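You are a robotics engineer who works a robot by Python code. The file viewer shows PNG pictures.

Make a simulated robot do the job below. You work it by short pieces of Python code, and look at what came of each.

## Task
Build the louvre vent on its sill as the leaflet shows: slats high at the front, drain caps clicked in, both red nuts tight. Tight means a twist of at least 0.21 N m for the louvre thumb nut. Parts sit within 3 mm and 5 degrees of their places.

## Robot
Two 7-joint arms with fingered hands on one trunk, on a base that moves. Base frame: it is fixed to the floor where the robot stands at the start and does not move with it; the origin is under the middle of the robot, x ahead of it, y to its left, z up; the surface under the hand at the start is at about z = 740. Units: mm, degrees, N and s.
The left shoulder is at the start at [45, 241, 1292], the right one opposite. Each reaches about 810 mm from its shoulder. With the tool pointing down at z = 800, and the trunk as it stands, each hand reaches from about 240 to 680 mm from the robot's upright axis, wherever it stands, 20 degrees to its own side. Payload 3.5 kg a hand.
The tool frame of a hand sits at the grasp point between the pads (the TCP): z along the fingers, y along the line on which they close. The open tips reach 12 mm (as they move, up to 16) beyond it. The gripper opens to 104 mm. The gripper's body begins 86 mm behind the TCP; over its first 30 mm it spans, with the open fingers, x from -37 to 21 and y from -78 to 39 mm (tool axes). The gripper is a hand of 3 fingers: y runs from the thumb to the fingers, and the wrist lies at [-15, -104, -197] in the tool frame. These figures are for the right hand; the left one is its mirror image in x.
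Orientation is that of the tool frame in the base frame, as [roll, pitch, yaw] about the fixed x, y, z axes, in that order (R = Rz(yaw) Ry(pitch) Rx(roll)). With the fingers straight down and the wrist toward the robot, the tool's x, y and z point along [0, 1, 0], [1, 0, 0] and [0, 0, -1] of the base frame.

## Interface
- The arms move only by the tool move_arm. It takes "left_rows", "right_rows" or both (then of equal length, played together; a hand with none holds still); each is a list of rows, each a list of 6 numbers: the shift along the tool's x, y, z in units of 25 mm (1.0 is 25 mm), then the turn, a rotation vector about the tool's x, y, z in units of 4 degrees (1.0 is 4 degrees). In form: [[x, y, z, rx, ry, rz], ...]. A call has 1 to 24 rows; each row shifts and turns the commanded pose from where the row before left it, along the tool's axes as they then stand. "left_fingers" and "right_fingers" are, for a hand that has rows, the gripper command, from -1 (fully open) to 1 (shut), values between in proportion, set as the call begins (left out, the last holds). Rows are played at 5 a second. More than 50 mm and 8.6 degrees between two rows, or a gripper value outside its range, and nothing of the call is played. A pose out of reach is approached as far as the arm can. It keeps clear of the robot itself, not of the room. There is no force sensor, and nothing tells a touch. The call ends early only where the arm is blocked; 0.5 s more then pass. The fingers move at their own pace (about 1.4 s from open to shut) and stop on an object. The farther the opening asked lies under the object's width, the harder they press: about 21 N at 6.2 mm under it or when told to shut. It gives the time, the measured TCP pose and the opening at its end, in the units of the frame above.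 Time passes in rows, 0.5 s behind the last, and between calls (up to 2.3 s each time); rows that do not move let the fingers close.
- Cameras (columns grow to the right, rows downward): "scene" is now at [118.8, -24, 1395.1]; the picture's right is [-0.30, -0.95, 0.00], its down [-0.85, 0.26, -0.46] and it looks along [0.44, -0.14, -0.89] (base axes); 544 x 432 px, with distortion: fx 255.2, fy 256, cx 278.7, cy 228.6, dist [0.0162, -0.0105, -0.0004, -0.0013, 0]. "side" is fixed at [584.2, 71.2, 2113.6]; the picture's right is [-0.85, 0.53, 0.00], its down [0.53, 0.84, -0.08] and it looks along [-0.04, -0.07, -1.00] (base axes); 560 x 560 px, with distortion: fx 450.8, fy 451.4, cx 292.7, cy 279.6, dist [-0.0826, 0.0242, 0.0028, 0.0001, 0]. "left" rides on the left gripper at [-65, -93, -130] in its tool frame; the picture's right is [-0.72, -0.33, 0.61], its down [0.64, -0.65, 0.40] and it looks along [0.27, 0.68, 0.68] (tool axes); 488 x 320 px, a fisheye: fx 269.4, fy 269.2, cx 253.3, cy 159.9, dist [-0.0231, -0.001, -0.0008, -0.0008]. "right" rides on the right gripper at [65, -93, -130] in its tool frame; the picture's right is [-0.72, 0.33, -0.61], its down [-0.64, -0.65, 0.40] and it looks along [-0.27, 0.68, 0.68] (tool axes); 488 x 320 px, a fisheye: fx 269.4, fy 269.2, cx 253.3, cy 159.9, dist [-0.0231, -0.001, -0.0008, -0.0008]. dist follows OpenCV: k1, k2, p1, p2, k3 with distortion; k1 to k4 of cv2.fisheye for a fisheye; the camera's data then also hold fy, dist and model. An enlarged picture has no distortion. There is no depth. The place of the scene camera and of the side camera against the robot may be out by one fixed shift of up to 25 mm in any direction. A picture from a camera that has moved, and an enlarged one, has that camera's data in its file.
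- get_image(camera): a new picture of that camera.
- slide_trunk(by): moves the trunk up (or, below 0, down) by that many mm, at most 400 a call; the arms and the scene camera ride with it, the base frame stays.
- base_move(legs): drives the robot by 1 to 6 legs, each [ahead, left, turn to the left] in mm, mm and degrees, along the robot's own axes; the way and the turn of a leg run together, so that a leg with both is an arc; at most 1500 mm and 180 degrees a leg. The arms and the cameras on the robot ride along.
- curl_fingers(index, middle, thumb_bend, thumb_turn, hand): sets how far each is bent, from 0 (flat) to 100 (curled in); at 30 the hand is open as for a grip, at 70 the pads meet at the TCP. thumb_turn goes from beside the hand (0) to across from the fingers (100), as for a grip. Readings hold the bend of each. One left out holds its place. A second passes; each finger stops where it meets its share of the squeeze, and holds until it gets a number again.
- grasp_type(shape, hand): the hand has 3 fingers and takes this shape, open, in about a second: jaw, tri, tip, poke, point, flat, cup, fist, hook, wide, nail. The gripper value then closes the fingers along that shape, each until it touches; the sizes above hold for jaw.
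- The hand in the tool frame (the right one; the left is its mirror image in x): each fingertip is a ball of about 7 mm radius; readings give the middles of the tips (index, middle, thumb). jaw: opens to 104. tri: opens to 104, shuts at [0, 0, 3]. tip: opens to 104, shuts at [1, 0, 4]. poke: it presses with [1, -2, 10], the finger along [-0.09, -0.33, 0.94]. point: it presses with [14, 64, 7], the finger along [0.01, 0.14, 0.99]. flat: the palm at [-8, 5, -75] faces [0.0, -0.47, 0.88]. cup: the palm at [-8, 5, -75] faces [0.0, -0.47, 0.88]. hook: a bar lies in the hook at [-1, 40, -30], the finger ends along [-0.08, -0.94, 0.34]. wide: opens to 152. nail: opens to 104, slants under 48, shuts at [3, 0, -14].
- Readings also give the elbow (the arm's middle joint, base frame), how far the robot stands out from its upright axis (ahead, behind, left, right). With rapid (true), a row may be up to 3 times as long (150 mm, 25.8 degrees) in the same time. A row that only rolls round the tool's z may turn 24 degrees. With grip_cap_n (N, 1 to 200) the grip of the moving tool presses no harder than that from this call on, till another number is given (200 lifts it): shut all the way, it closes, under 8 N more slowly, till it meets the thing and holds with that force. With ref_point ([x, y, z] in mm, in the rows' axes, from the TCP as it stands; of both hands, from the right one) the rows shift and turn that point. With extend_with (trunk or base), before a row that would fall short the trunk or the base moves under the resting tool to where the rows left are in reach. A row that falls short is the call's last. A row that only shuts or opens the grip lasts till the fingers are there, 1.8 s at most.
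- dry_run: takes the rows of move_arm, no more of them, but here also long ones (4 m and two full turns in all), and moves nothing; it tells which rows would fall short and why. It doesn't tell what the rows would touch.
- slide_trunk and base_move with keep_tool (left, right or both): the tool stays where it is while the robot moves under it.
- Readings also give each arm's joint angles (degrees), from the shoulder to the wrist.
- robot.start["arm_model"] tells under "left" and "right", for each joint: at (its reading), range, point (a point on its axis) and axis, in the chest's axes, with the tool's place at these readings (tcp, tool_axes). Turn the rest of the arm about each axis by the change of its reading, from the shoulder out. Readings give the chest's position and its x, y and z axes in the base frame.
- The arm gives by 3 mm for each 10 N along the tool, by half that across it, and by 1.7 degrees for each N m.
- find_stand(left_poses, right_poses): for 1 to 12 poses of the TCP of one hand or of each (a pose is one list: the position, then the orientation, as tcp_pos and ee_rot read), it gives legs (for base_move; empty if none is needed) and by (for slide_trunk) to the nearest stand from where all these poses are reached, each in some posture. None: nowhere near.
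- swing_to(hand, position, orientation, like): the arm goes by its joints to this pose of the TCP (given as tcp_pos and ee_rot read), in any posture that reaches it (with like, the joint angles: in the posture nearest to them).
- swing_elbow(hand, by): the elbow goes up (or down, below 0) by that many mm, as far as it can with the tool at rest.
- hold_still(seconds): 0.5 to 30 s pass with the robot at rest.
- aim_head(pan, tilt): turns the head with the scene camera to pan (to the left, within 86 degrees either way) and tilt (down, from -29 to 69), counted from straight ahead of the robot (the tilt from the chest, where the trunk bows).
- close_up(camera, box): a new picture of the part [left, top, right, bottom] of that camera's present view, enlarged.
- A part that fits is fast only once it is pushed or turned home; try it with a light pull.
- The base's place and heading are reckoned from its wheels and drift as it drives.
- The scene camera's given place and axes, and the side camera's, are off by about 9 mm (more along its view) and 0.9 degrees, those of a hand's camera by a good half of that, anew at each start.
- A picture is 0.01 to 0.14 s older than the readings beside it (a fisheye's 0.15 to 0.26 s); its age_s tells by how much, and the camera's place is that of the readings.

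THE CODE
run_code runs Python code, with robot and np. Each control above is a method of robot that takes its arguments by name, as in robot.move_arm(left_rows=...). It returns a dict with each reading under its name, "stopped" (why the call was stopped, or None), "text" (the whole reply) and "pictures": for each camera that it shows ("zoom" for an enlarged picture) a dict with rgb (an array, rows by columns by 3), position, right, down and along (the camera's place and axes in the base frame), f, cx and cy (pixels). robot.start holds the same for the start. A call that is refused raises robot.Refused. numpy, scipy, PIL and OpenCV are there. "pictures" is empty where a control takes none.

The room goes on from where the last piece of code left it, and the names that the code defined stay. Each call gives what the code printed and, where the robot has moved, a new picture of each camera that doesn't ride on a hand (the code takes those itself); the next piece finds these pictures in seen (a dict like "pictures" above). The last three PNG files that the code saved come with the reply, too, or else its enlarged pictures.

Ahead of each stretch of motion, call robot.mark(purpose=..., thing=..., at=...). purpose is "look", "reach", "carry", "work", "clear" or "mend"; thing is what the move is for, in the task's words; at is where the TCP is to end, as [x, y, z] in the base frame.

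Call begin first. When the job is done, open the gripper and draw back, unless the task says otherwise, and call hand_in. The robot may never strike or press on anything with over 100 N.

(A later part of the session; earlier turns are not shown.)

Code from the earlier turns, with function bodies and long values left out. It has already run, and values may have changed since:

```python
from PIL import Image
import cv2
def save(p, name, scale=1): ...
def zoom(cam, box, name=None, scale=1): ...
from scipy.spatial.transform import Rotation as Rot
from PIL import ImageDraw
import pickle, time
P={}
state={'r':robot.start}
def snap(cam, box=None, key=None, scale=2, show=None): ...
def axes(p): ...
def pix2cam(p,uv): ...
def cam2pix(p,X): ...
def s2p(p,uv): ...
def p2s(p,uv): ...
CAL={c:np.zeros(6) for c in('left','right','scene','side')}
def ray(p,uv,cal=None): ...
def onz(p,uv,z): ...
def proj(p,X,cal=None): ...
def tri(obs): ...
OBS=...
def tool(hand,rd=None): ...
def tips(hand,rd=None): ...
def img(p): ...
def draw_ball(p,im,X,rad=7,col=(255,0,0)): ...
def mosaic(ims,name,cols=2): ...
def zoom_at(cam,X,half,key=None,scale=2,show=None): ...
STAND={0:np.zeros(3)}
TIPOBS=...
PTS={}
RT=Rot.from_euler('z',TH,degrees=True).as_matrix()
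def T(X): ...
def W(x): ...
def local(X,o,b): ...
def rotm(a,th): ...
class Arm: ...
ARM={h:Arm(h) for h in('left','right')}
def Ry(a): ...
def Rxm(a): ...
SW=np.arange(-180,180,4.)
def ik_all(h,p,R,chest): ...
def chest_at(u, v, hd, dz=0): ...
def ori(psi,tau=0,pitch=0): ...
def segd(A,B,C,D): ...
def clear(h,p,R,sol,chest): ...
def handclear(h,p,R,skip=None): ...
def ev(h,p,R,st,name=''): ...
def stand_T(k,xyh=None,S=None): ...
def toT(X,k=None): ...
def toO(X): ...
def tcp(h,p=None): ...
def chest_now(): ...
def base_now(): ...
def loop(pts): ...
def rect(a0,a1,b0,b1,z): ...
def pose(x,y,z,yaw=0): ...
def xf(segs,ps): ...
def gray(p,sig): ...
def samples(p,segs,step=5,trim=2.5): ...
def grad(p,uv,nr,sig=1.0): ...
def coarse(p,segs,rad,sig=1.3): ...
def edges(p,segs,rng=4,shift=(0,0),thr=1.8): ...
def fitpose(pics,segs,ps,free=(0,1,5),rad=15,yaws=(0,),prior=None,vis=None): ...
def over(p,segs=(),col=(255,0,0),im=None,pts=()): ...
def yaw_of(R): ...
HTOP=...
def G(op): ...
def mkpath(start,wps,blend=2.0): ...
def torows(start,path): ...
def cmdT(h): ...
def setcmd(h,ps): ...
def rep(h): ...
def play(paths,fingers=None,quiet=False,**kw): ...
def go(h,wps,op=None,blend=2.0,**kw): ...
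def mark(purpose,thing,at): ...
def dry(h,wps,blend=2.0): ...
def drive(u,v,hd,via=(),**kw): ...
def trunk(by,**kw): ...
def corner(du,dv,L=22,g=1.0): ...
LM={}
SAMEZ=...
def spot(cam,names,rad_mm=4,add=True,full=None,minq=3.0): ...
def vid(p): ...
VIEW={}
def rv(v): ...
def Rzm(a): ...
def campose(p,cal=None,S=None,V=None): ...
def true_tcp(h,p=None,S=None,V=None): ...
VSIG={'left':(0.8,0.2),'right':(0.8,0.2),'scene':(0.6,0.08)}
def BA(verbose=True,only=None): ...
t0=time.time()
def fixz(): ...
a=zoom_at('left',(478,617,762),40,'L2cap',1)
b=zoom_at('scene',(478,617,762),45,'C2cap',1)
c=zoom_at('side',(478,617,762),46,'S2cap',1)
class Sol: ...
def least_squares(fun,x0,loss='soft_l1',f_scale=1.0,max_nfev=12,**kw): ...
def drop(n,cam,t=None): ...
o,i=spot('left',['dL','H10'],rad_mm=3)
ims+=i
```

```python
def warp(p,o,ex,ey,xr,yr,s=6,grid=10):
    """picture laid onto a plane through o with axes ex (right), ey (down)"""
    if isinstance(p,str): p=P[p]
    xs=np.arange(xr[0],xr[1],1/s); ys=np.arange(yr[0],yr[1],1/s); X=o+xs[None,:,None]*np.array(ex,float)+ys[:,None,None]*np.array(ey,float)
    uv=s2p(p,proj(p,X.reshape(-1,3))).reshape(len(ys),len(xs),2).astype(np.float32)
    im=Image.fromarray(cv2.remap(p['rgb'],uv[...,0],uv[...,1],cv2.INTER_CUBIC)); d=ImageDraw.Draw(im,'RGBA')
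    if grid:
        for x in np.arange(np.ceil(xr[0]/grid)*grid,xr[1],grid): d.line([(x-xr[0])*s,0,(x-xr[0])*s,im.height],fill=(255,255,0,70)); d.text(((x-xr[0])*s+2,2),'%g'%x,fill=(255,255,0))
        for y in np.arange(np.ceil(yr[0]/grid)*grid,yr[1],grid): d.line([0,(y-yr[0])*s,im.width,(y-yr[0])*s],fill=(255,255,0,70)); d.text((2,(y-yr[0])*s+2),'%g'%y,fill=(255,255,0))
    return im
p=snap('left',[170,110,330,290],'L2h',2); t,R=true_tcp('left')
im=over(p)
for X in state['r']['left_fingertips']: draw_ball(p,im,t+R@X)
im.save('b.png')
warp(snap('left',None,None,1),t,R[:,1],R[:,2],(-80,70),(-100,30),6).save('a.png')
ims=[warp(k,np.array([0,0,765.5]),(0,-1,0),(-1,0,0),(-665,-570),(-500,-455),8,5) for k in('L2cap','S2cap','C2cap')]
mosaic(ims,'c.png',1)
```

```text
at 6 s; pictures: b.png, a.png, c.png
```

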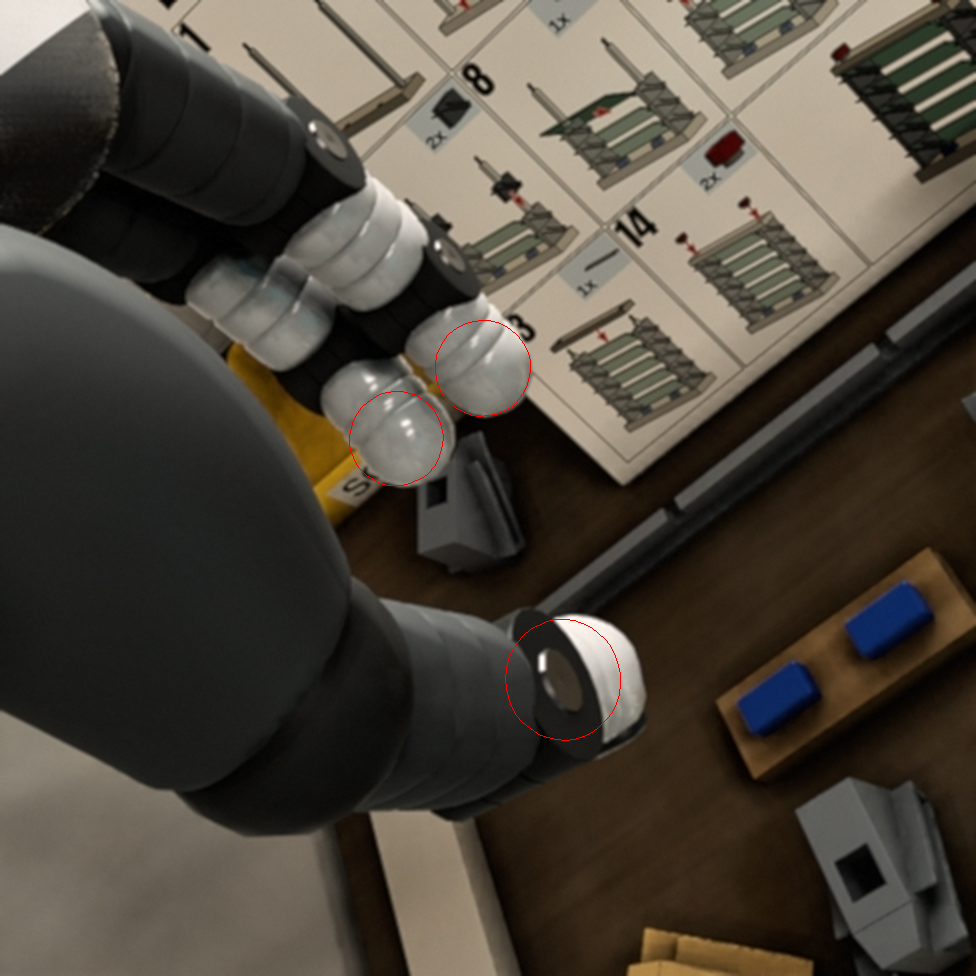

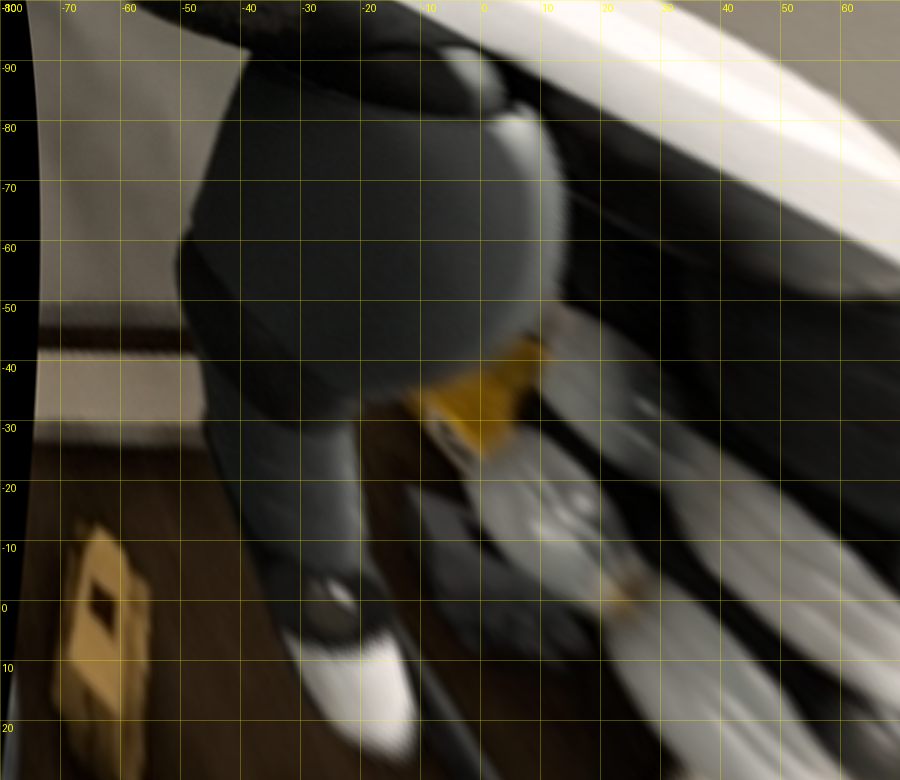

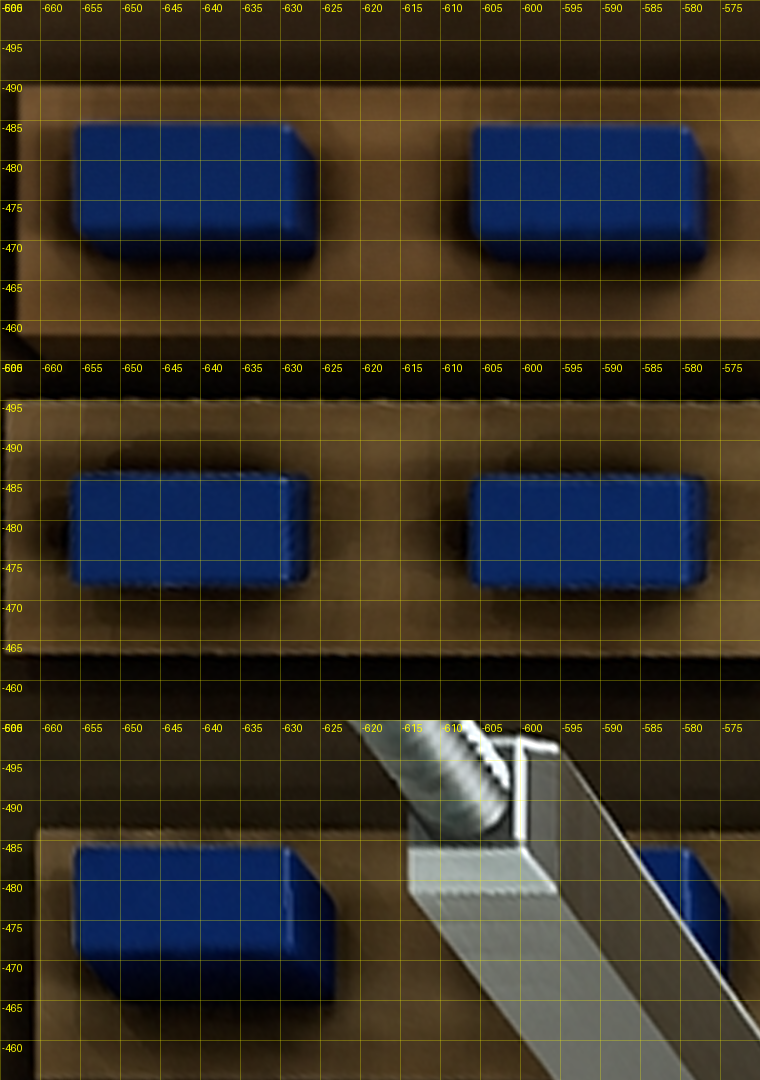

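```python
TIPOBS=[t for t in TIPOBS if not (t[2]==2 and t[0][0] in 'LR')]+[('L2h','left',0,(483,368),0.6),('L2h','left',1,(404,438),0.6)]
TIPOBS=[t for t in TIPOBS if not t[0].startswith('side')]
CAP={1:np.array([478.8,592.6,763.6]),2:np.array([479.0,642.6,763.6])}
g=np.r_[CAP[1][:2],765]
mark('reach','drain cap',g)
go('left',[((468,592,960),ori(-5)),(g+[0,0,35],ori(0))],op=27)
snap('left',None,'L3',2,'a.png')
o,ims=spot('left',['H7','H8','H10','H9'],rad_mm=5); mosaic(ims,'b.png',4)
p=zoom_at('left',CAP[1],70,'L3cap',2); t,R=true_tcp('left')
im=over(p,xf(rect(-7,7,-14,14,0),pose(*CAP[1])))
for X in state['r']['left_fingertips']: draw_ball(p,im,t+R@X)
im.save('c.png'); print(state['r']['left_fingertips'])
```

```text
left t=8.1 tcp [477.33 594.62 801.1 ] off cmd [-1.47  2.02  1.1 ] [-0.3   0.4  -0.06] open 25.5 q [48, 40, -71, 68, 34, -37, 46] elbow [ 144.  706. 1123.] chest z 1294.5
left {'H7': ([-4.7, 1.3], np.float64(3.1), 'ok'), 'H10': ([6.9, 6.3], np.float64(0.4), 'BAD')}
[[-6.3, 19.8, 3.8], [11.0, 20.8, 4.4], [-0.5, -21.1, 2.7]]
at 8 s; pictures: scene, side, a.png, b.png, c.png
```

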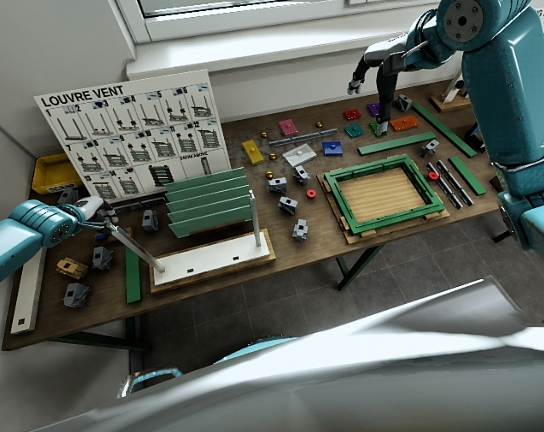

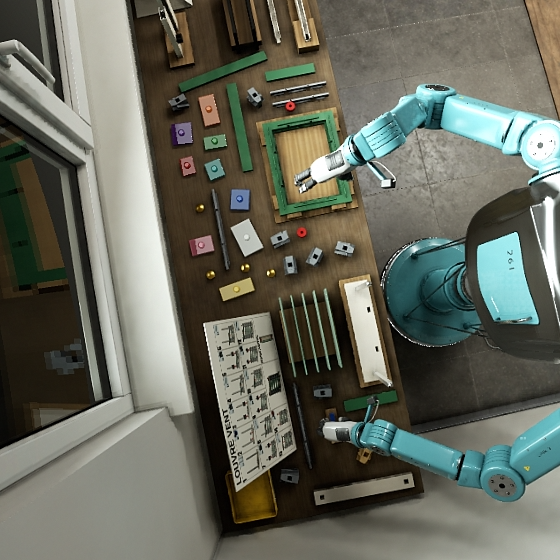

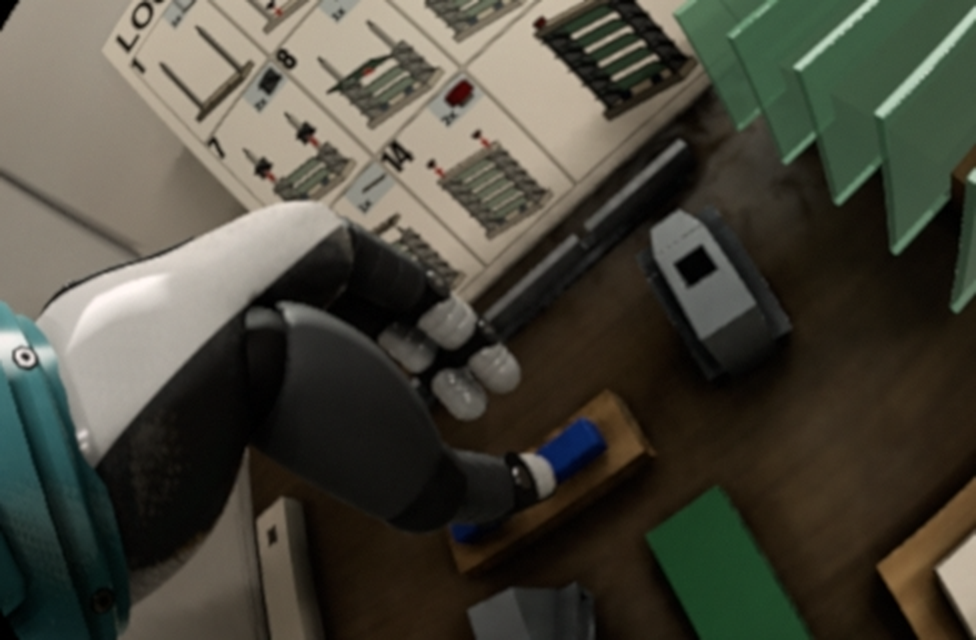

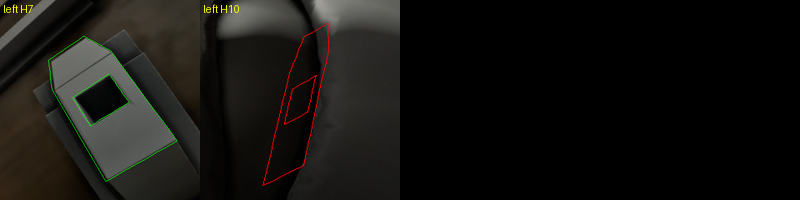

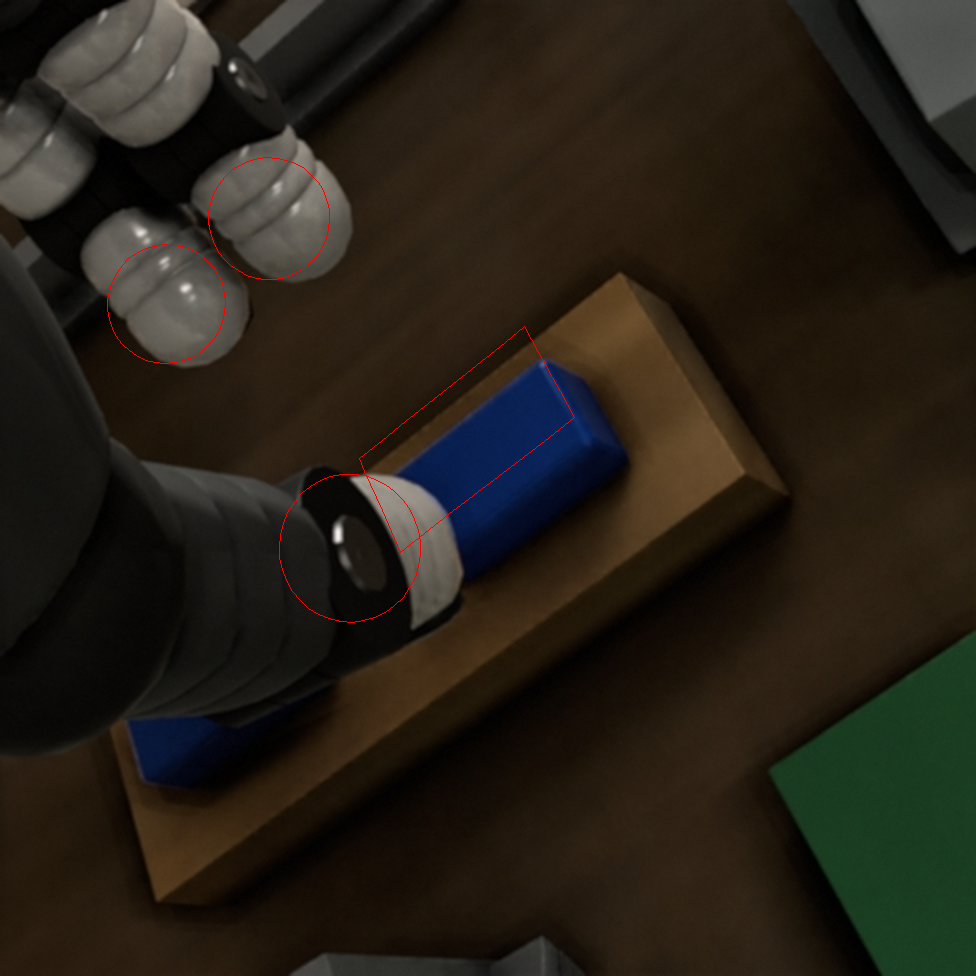

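```python
print(P['L3']['position'],P['L3cap']['position'],P['L3']['age_s'])
p=zoom_at('left',CAP[1],70,'L3cap2',2); print(p['position'],p['age_s'])
t,R=tool('left'); print('offset',R.T@(p['position']-t), np.degrees(Rot.from_matrix((R.T@axes(p))@(tool('left',P['L0']['read'])[1].T@axes(P['L0'])).T).as_rotvec()))
print(np.abs(p['rgb'].astype(int)-P['L3cap']['rgb']).mean())
r=robot.get_image(camera='left'); print([k for k in r if k!='pictures'])
over(p,xf(rect(-7,7,-14,14,0),pose(*CAP[1]))).save('a.png')
```

```text
[541.9 359.  930.1] [541.9 359.  930.1] 0.244
[541.9 359.  930.1] 0.244
offset [ -65.62  -94.37 -128.  ] [ 0.13  0.14 -0.07]
2.1541070388784376
['stopped', 'text', 'taken']
at 8 s; pictures: a.png
```

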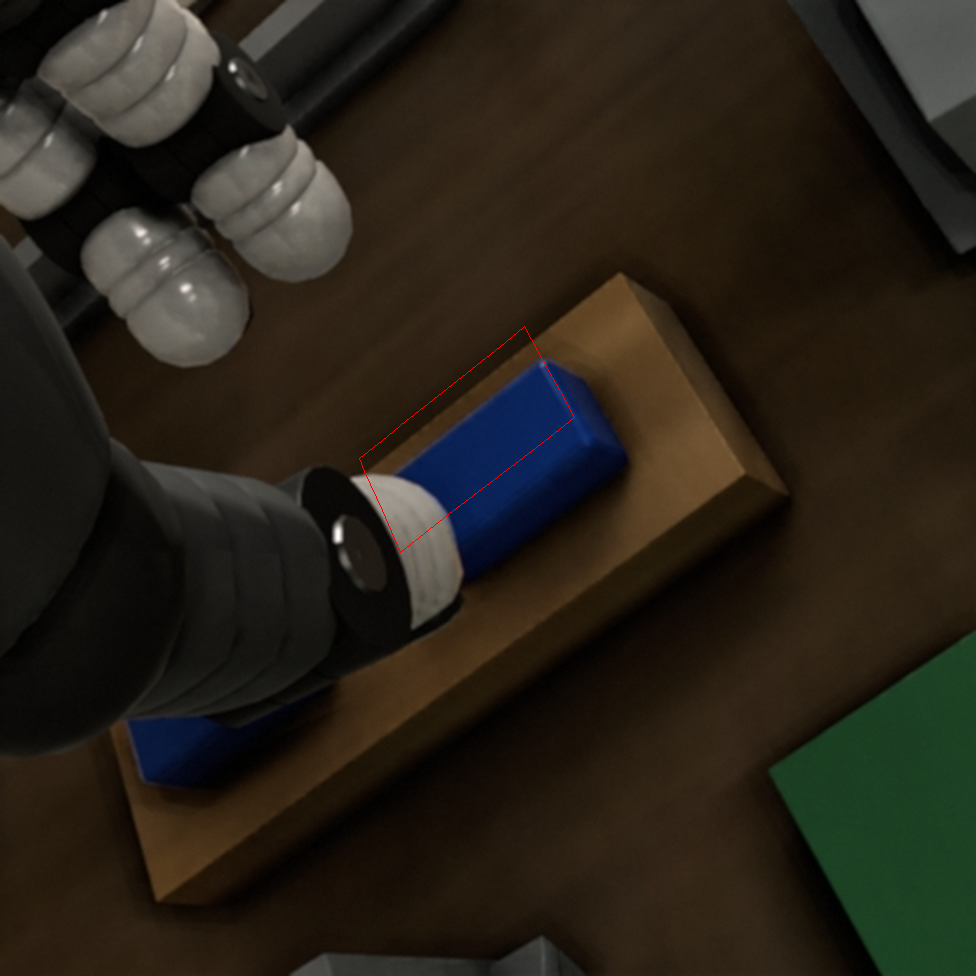

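```python
def rest(s=0.5):
    r=robot.hold_still(seconds=s); state['r']=r; return r
drop('H7','left')
rest(); rep('left')
p=zoom_at('left',CAP[1],70,'L3cap3',2); print(p['position'],p['age_s'])
t,R=tool('left'); print('offset',R.T@(p['position']-t), np.degrees(Rot.from_matrix((R.T@axes(p))@(tool('left',P['L0']['read'])[1].T@axes(P['L0'])).T).as_rotvec()))
t,R=true_tcp('left')
im=over(p,xf(rect(-7,7,-14,14,0),pose(*CAP[1])))
for X in state['r']['left_fingertips']: draw_ball(p,im,t+R@X)
im.save('a.png'); print(state['r']['left_fingertips'])
```

```text
left t=8.6 tcp [477.4  594.43 801.4 ] off cmd [-1.4   1.83  1.4 ] [-0.3   0.4  -0.06] open 25.5 q [48, 40, -71, 68, 34, -37, 46] elbow [ 144.  706. 1123.] chest z 1294.5
[541.9 358.7 930.3] 0.219
offset [ -65.72  -94.33 -127.9 ] [ 0.09  0.16 -0.09]
[[-6.3, 19.8, 3.8], [11.0, 20.8, 4.4], [-0.5, -21.1, 2.7]]
at 9 s; pictures: scene, side, a.png
```

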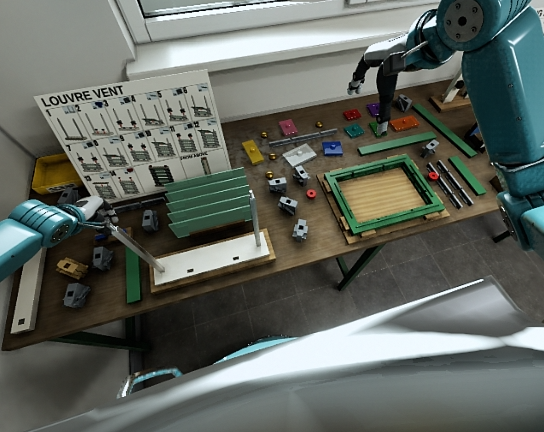

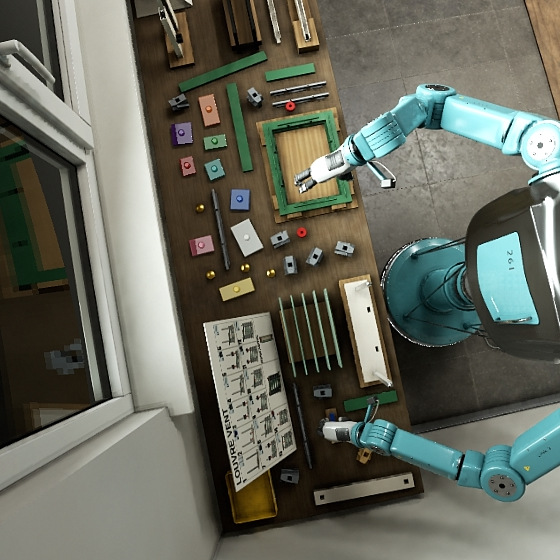

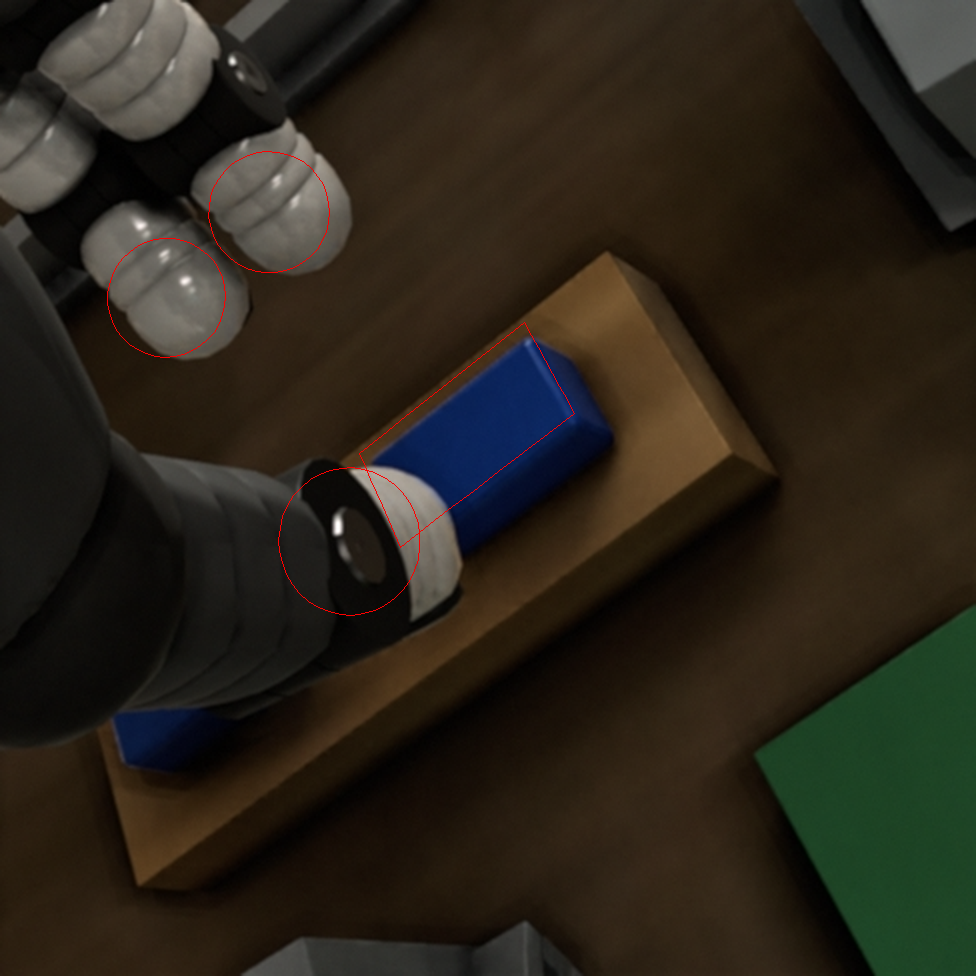

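```python
MOUNT={'left':(np.array([-65.,-93,-130]),tool('left',P['L0']['read'])[1].T@axes(P['L0'])),'right':(np.array([65.,-93,-130]),tool('right',P['R0']['read'])[1].T@axes(P['R0']))}
def toolest(p):
    if '_tl' not in p:
        h=p['cam']; t,R=tool(h,p['read']); m,Rm=MOUNT[h]; R2=axes(p)@Rm.T; t2=np.array(p['position'])-R2@m
        p['_tl']=((t+t2)/2,Rot.from_matrix([R,R2]).mean().as_matrix()); TL[vid(p)]=p['_tl']
    return p['_tl']
TL={}
def mount(h,cal=None):
    cc=(CAL if cal is None else cal)[h]; m,Rm=MOUNT[h]; return m+Rm@cc[:3],Rm@rv(cc[3:])
def true_tcp(h,p=None,S=None,V=None):
    rd=state['r'] if p is None else p['read']; k=state['stand'] if p is None else p['stand']
    t,R=toolest(p) if (p is not None and p['cam']==h) else TL.get((h,rd['time_s']),tool(h,rd))
    v=(VIEW if V is None else V).get((h,rd['time_s']))
    if v is not None: t=t+v[:3]; R=rv(v[3:])@R
    Rz,o=stand_T(k,None,S); return Rz@t+o,Rz@R
def campose(p,cal=None,S=None,V=None):
    cal=CAL if cal is None else cal; cc=cal[p['cam']]
    if p['cam'] in MOUNT:
        t,R=true_tcp(p['cam'],p,S,V); m,Rm=mount(p['cam'],cal); return t+R@m,R@Rm
    if '_R' not in p: p['_R']=axes(p)
    R=p['_R']; c=np.array(p['position'])+R@cc[:3]; R=R@rv(cc[3:])
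    if p['cam']=='side': return RT.T@(c+cal['shift']),RT.T@R
    c=c+Rzm(p['read']['robot x, y, heading'][2])@cal['shift']; v=(VIEW if V is None else V).get(vid(p))
    if v is not None: c=c+v[:3]; R=rv(v[3:])@R
    Rz,t=stand_T(p['stand'],None,S); return Rz@c+t,Rz@R
VSIG={'left':(1.0,0.25),'right':(1.0,0.25),'scene':(0.8,0.12)}
for n in OBS: drop(n,'left',3.6)
TIPOBS+=[('L3cap3','left',0,(291,214),0.6),('L3cap3','left',1,(188,298),0.6)]
BA(False); fixz()
def addlm(n,X,sg,yw=0): LM[n]=(sg,yw); PTS[n]=np.array(X,float); OBS[n]={}
gb=onz('S_left',[(507,212),(862,139),(877,211),(522,285)],752); print(gb); yw=np.degrees(np.arctan2(*(gb[0]-gb[1])[[1,0]]))
addlm('sgFR',gb[0],corner(-1,1),yw); addlm('sgNR',gb[1],corner(1,1),yw); addlm('sgNL',gb[2],corner(1,-1),yw); addlm('sgFL',gb[3],corner(-1,-1),yw)
SAMEZ.append(['sgFR','sgNR','sgNL','sgFL'])
ps,e,c=fitpose(['S_left'],HTOP,pose(*onz('S_left',(665,579),781.7),-121),yaws=(-8,-4,0,4,8),rad=4); addlm('Ht',ps[0],HTOP,yaw_of(ps[1])); SAMEZ[0].append('Ht'); print(ps[0],yaw_of(ps[1]))
for n,X,c in (('skNR',(463.2,567.6,753.5),corner(1,1)),('skFR',(495,567.6,753.5),corner(-1,1)),('skNL',(463.2,667.6,753.5),corner(1,-1)),('skFL',(495,667.6,753.5),corner(-1,-1))): addlm(n,X,c)
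SAMEZ.append(['skNR','skFR','skNL','skFL'])
NEW=['sgFR','sgNR','sgNL','sgFL','Ht','skNR','skFR','skNL','skFL']; ims=[]
o,i=spot('side',NEW,rad_mm=3); ims+=i
o,i=spot('scene',NEW+['H7','dR','H1','rN'],rad_mm=4); ims+=i
o,i=spot('left',NEW+['H7','bFL','H8'],rad_mm=4); ims+=i
mosaic(ims,'a.png',8)
```

```text
[[434.8  552.45 752.  ]
 [273.87 552.52 752.  ]
 [274.19 584.47 752.  ]
 [434.91 584.79 752.  ]]
[403.52 711.86 781.7 ] -126.97341153845738
side {'sgFR': ([0.3, 0.3], np.float64(10.8), 'ok'), 'sgNR': ([0.6, -0.1], np.float64(14.2), 'ok'), 'sgNL': ([0.2, -0.1], np.float64(24.3), 'ok'), 'sgFL': ([0.3, -0.0], np.float64(17.6), 'ok'), 'Ht': ([-0.0, 0.0], np.float64(13.6), 'ok'), 'skNR': ([-0.9, -2.0], np.float64(15.7), 'ok'), 'skFR': ([-0.6, -2.0], np.float64(15.0), 'ok'), 'skNL': ([0.9, -2.3], np.float64(2.7), 'BAD'), 'skFL': ([-0.3, 0.7], np.float64(1.7), 'BAD')}
scene {'sgFR': ([3.7, -3.9], np.float64(0.5), 'BAD'), 'sgNR': ([-0.4, -0.4], np.float64(14.0), 'ok'), 'sgNL': ([-0.8, -0.5], np.float64(18.6), 'ok'), 'sgFL': ([-1.1, -0.6], np.float64(0.2), 'BAD'), 'Ht': ([-0.5, 0.1], np.float64(18.7), 'ok'), 'skNR': ([-0.7, 0.6], np.float64(0.4), 'BAD'), 'skFR': ([-0.7, 0.8], np.float64(11.9), 'ok'), 'skNL': ([-0.9, 0.7], np.float64(14.6), 'ok'), 'skFL': ([-3.0, 0.7], np.float64(14.4), 'ok'), 'H7': ([0.1, -0.1], np.float64(18.0), 'ok'), 'dR': ([-0.2, -0.1], np.float64(41.4), 'ok'), 'H1': ([-0.3, -0.2], np.float64(21.0), 'ok'), 'rN': ([0.2, 0.1], np.float64(32.7), 'ok')}
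left {'sgFR': ([-1.4, -0.8], np.float64(9.9), 'ok'), 'sgFL': ([-1.6, 0.1], np.float64(15.1), 'ok'), 'skNR': ([-2.2, -1.9], np.float64(13.9), 'ok'), 'skFR': ([-2.0, 1.3], np.float64(7.3), 'ok'), 'skNL': ([-2.2, 0.9], np.float64(11.7), 'ok'), 'skFL': ([-0.0, 0.9], np.float64(0.3), 'BAD'), 'H7': ([-0.9, 0.6], np.float64(19.5), 'ok'), 'bFL': ([-1.7, -0.5], np.float64(24.1), 'ok')}
at 9 s; pictures: a.png
```

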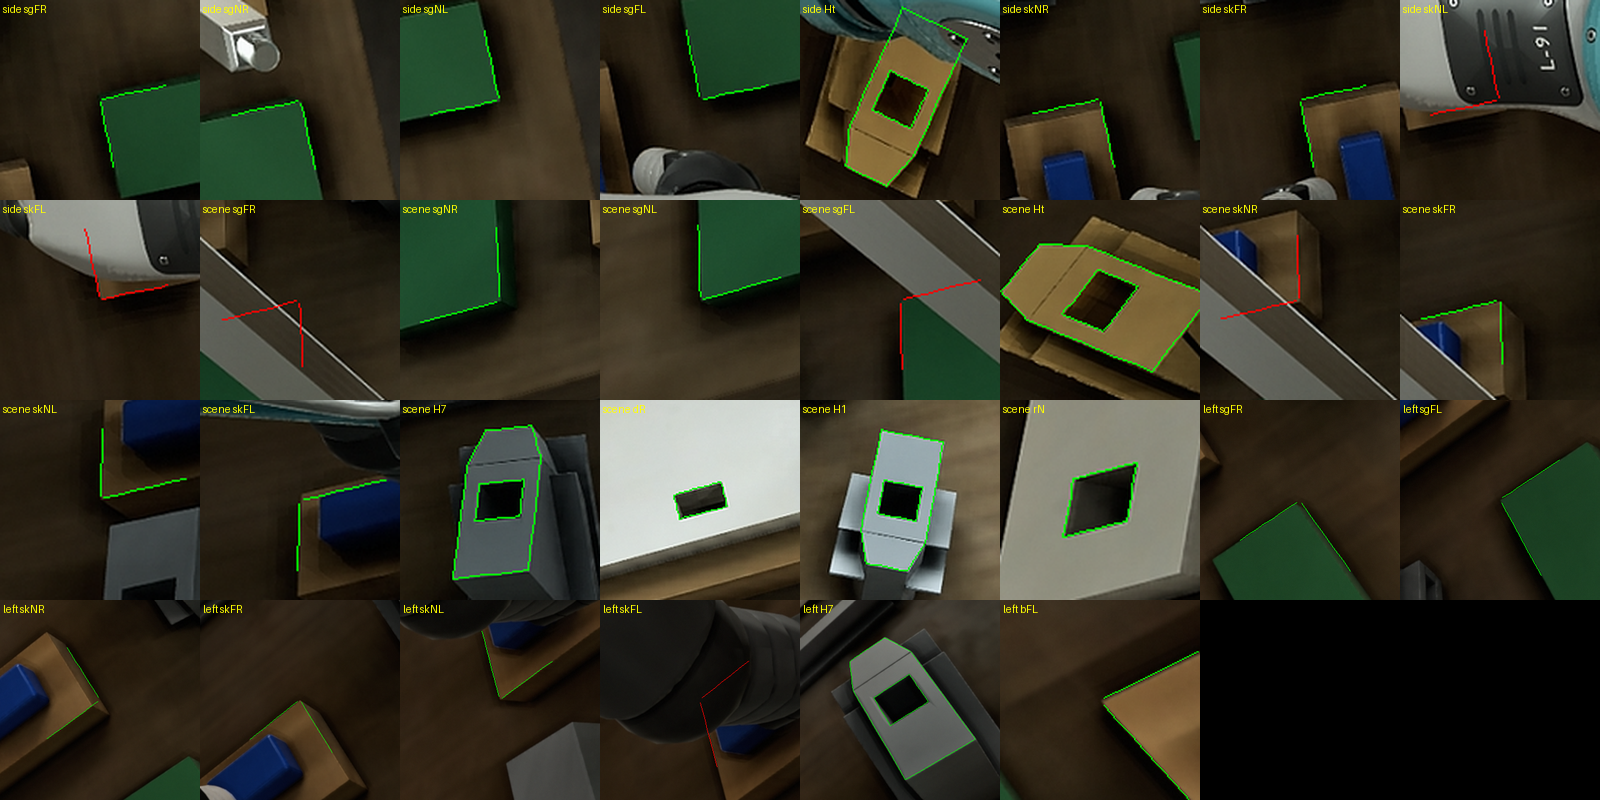

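```python
OBS['skNR']={}; drop('skFL','scene'); drop('sgFR','left')
for k in [k for k in OBS['skFR'] if k.startswith('side')]: del OBS['skFR'][k]
BA(); fixz()
print({k:np.round(PTS[k],1).tolist() for k in ('H7','dR','dL','skFR','skNL','sgFL','sgNL','bFL','rN','H1')})
CAPTOP=rect(-6.6,6.6,-13.6,13.6,0)
p=P['L3cap3']; t,R=true_tcp('left'); print('true',t,'cmd',cmdT('left')[0],np.degrees(Rot.from_matrix(R@cmdT('left')[1].T).as_rotvec()))
im=over(p,xf(CAPTOP,pose(*CAP[1])))
for X in state['r']['left_fingertips']: draw_ball(p,im,t+R@X)
im.save('a.png')
ims=[warp(k,np.array([0,0,763.6]),(0,-1,0),(-1,0,0),(-665,-570),(-500,-455),8,5) for k in('L3cap3','S2cap')]
mosaic(ims,'c.png',1)
```

```text
{'left': [5.19, 0.02, -5.62, 0.21, 0.03, 0.11], 'right': [-0.2, -3.47, 1.09, 0.18, -0.18, 0.05], 'scene': [3.02, -0.54, -2.38, 0.79, 0.37, -0.67], 'side': [0.43, 3.24, -1.44, -0.2, -0.45, -0.39], 'shift': [-0.22, 1.02, 11.35]}
stand 1 [1.12 3.47 0.16]
('left', 0.0) [ 0.04  0.03  0.01  0.05 -0.1  -0.07]
('scene', 3.6) [ 0.07 -0.22 -0.15 -0.01 -0.01  0.01]
('scene', 6.0) [-0.1   0.24  0.03 -0.02  0.    0.02]
('right', 6.0) [-0.01 -0.08 -0.14  0.04  0.01  0.04]
('scene', 8.6) [ 0.12  0.01 -0.14 -0.01  0.01  0.03]
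('right', 0.0) [-0.12  0.33 -0.32  0.06  0.04  0.01]
('left', 6.0) [-0.3   0.01  0.46 -0.04  0.05  0.02]
('left', 8.6) [ 0.28 -0.31 -0.07  0.03 -0.04 -0.07]
rms 0.37 [('gf', ('side', 0), 1.3), ('bFR', ('side', 0), 1.3), ('bFL', ('side', 0), 1.1), ('left0', ('left', 0.0), 1.5)]
{'H7': [491.4, 510.9, 781.3], 'dR': [305.3, 298.5, 768.9], 'dL': [305.4, 418.6, 768.9], 'skFR': [493.8, 568.5, 753.1], 'skNL': [461.8, 668.4, 753.1], 'sgFL': [434.3, 585.0, 750.5], 'sgNL': [273.3, 584.5, 750.5], 'bFL': [376.1, 523.0, 757.9], 'rN': [298.7, 823.3, 755.3], 'H1': [338.1, 103.5, 781.4]}
true [476.49 593.65 800.31] cmd [478.35 592.13 800.  ] [-0.18  0.42 -0.08]
at 9 s; pictures: a.png, c.png
```

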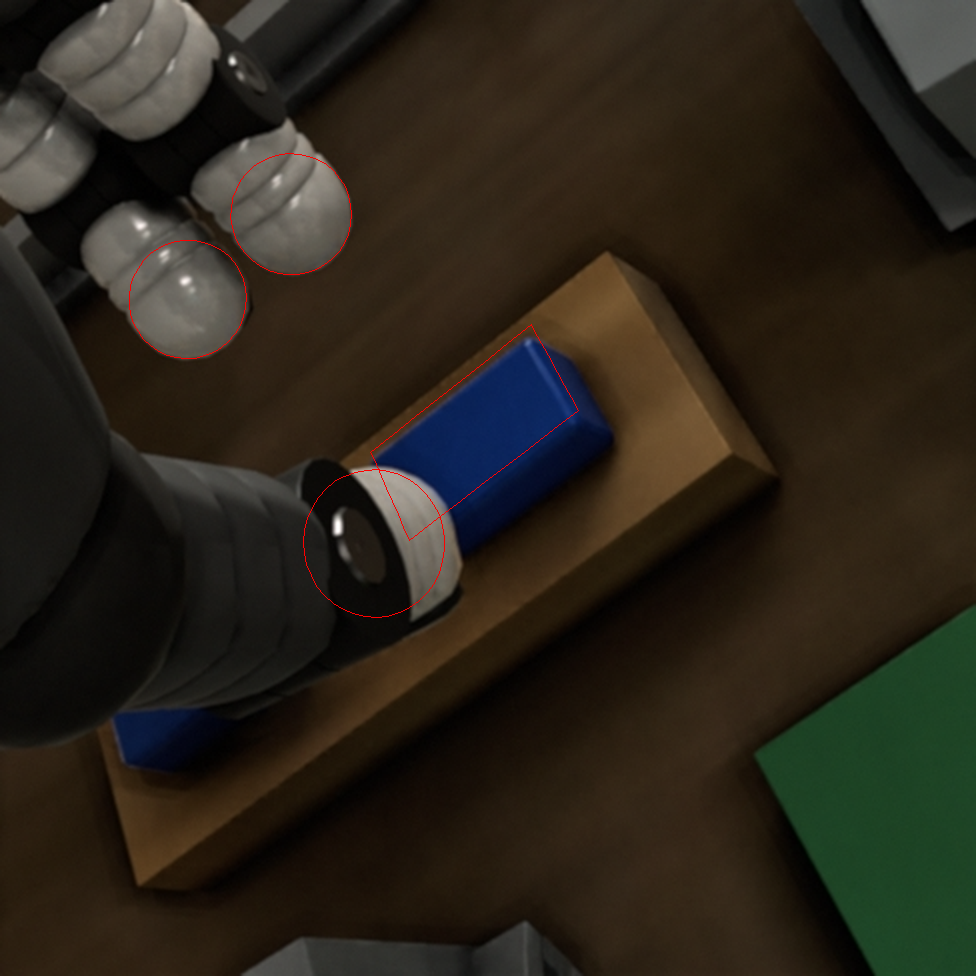

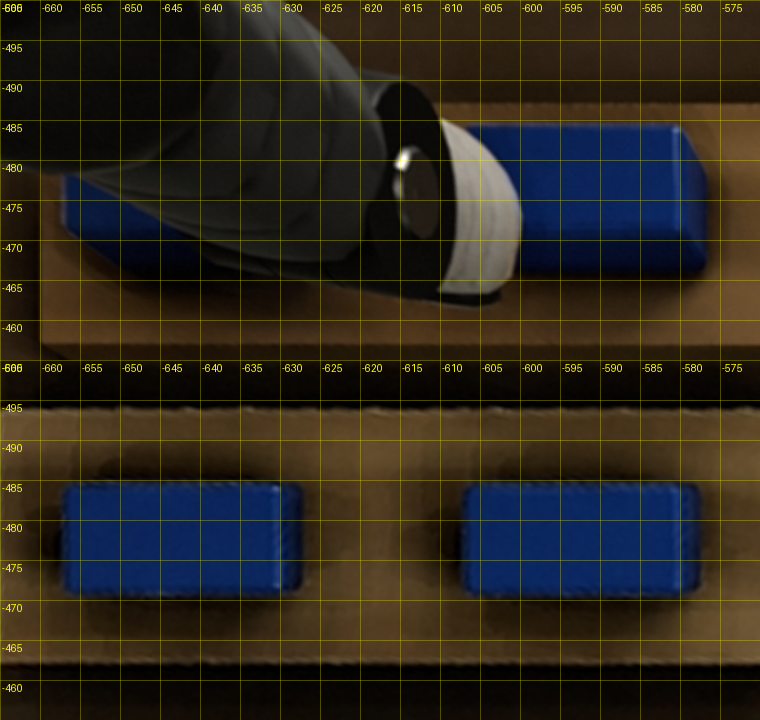

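```python
OFF={h:(np.zeros(3),np.eye(3)) for h in ARM}
def learn(h):
    t,R=true_tcp(h); c,Rc=cmdT(h); OFF[h]=(c-t,Rc@R.T); print(h,'true-cmd',t-c,np.degrees(Rot.from_matrix(R@Rc.T).as_rotvec()))
def fix(h,wps): return [(np.array(w[0],float)+OFF[h][0],OFF[h][1]@w[1],*w[2:]) for w in wps]
def grip(h,op,**kw): return play({h:[cmdT(h)]},{h:G(op)},**kw)
CAP={1:np.array([477.7,593.3,763.4]),2:np.array([477.8,643.3,763.4])}
learn('left')
g=np.array([477.9,593.3-1.5,764.8]); mark('reach','drain cap',g)
go('left',fix('left',[(g+[0,0,16],ori(0),20),(g,ori(0),10)]),blend=1)
grip('left',0)
print(state['r']['left_fingertips'],state['r']['left_bend'])
p=zoom_at('left',CAP[1],60,'L4',2); t,R=true_tcp('left'); print(t)
im=over(p,xf(CAPTOP,pose(*CAP[1])))
for X in state['r']['left_fingertips']: draw_ball(p,im,t+R@X)
im.save('a.png')
zoom_at('scene',CAP[1],45,'C4',2,'b.png')
```

```text
left true-cmd [-1.86  1.52  0.31] [-0.18  0.42 -0.08]
left t=9.7 tcp [478.17 591.53 764.5 ] off cmd [-1.58  1.26  0.01] [-0.08  0.22 -0.17] open 25.5 q [46, 35, -71, 59, 32, -31, 46] elbow [ 145.  682. 1104.] chest z 1294.5
left t=10.6 tcp [477.69 590.82 765.7 ] off cmd [-2.06  0.54  1.21] [-0.08  0.12 -0.17] open 14.4 q [46, 35, -71, 59, 31, -31, 46] elbow [ 143.  683. 1106.] chest z 1294.5
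[[-4.7, 14.5, 3.6], [10.7, 16.3, 3.7], [0.5, -15.6, 3.9]] [64.0, 62.0, 65.0, 100.0]
[478.46 591.48 764.84]
at 11 s; pictures: scene, side, a.png, b.png
```

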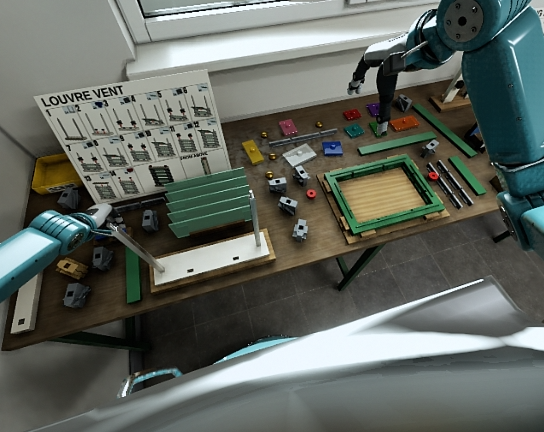

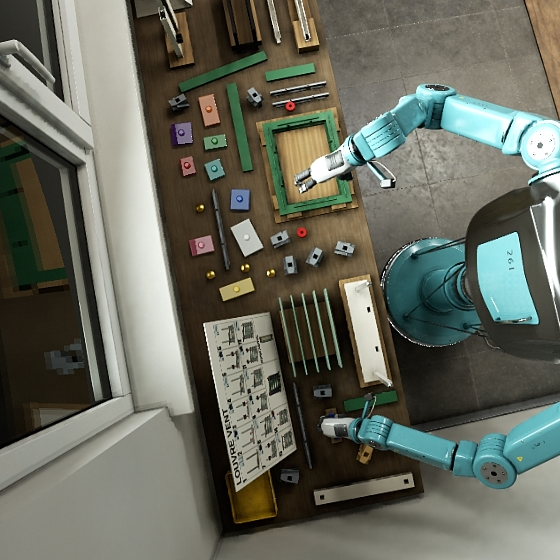

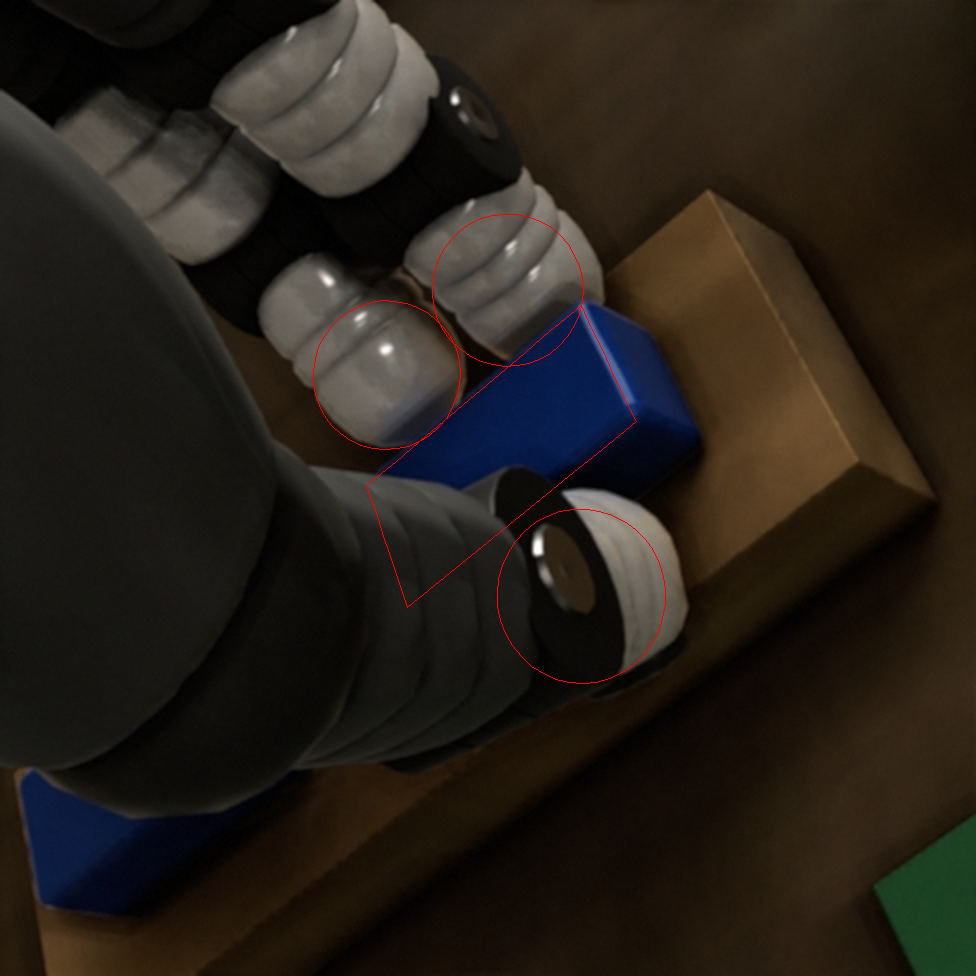

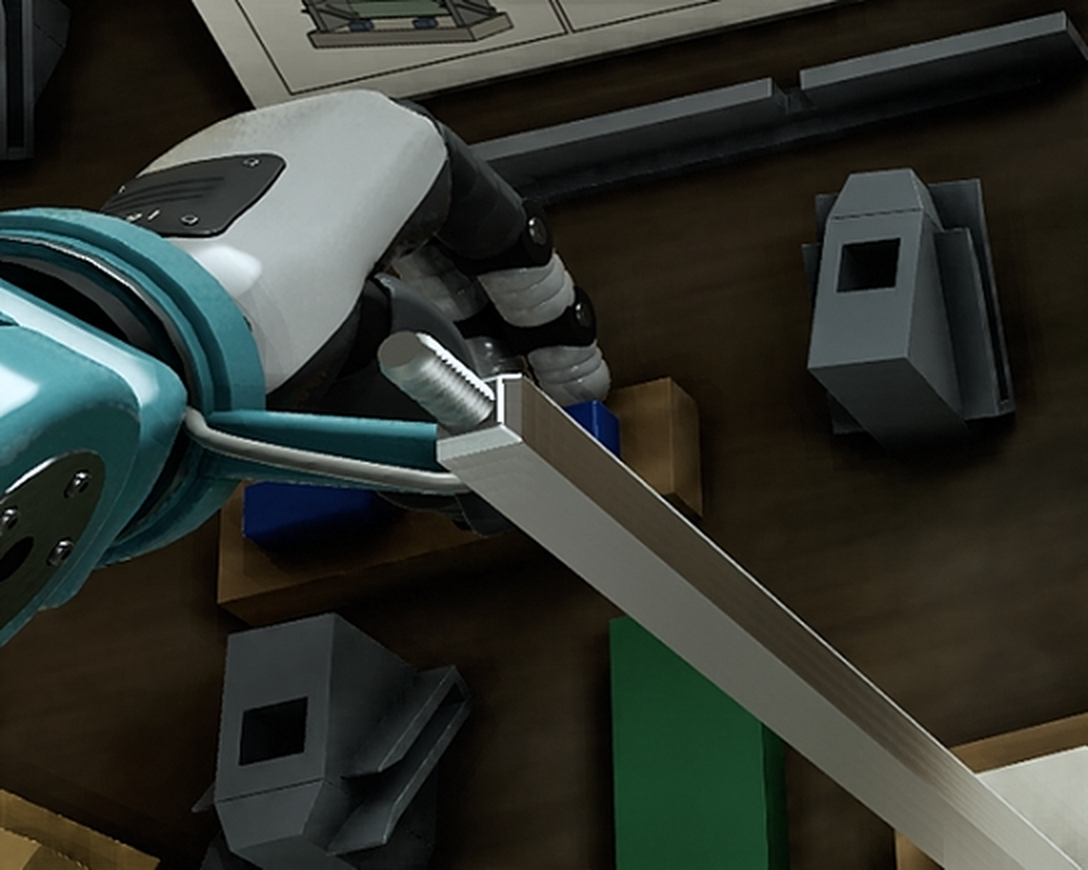

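```python
POST={'R':np.array([327.2,230.6]),'L':np.array([327.5,486.6])}
def check(h,wps,start=None,ch=None,blend=2.0,full=False):
    ch=ch or chest_now(); path=mkpath(start or cmdT(h),wps,blend); rows=[]
    for p,R in path:
        s=ik_all(h,p,R,ch); hc=handclear(h,p,R)
        if s is None: rows.append((0,-99,-99,hc,0,0)); continue
        c=clear(h,p,R,s,ch); m=s['m'+state.get('br'+h,'a')]; ok=(m>2)&(SW>=-10)&(SW<=135)
        if not ok.any(): rows.append((s['L'],m.max(),-99,hc,0,0)); continue
        good=ok&(c>8); rows.append((s['L'],m[ok].max(),c[ok].min(),hc,SW[good].min() if good.any() else 999,SW[good].max() if good.any() else 999))
    rows=np.array(rows); print(h,len(path),'rows; L',rows[:,0].min().round(),rows[:,0].max().round(),'margin',rows[:,1].min().round(),'arm clear (worst swivel)',rows[:,2].min().round(),'hand clear',rows[:,3].min().round(),'swivel ok',rows[:,4].max(),rows[:,5].min())
    if full: print(np.c_[np.array([p for p,R in path]),rows].round().astype(int))
def swivel(h):
    s=ik_all(h,*tcp(h),chest_now()); return None if s is None else SW[np.linalg.norm(s['el']-toT(state['r'][h+'_elbow']),axis=1).argmin()]
def gos(h,wps,op=None,blend=2.0,still=2,**kw):
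    path=mkpath(cmdT(h),wps,blend); return play({h:path+[path[-1]]*still},None if op is None else {h:G(op)},**kw)
print(swivel('left'))
c0=cmdT('left')[0]
wps=[(c0+[0,0,22],cmdT('left')[1],10)]+fix('left',[((462,580,955),ori(0)),((440,425,965),ori(0)),((315,305,860),ori(0)),((305.5,297,806),ori(0),25)])
check('left',wps)
mark('carry','drain cap',(305.5,297,806))
gos('left',wps); print(swivel('left'))
snap('left',None,'L5',2,'a.png')
zoom_at('left',(305.5,298,790),60,'L5cap',2,'b.png')
zoom_at('scene',(305.5,298,790),45,'C5cap',2,'c.png')
```

```text
76.0
left 18 rows; L 395.0 533.0 margin 34.0 arm clear (worst swivel) -38.0 hand clear 31.0 swivel ok 12.0 128.0
left t=14.9 tcp [306.41 295.86 805.6 ] off cmd [-0.94  0.38 -0.09] [-0.08  0.22 -0.17] open 0.1 q [42, 14, -88, 94, 1, -80, 87] elbow [ 146.  580. 1058.] chest z 1293.9
72.0
at 15 s; pictures: scene, side, a.png, b.png, c.png
```

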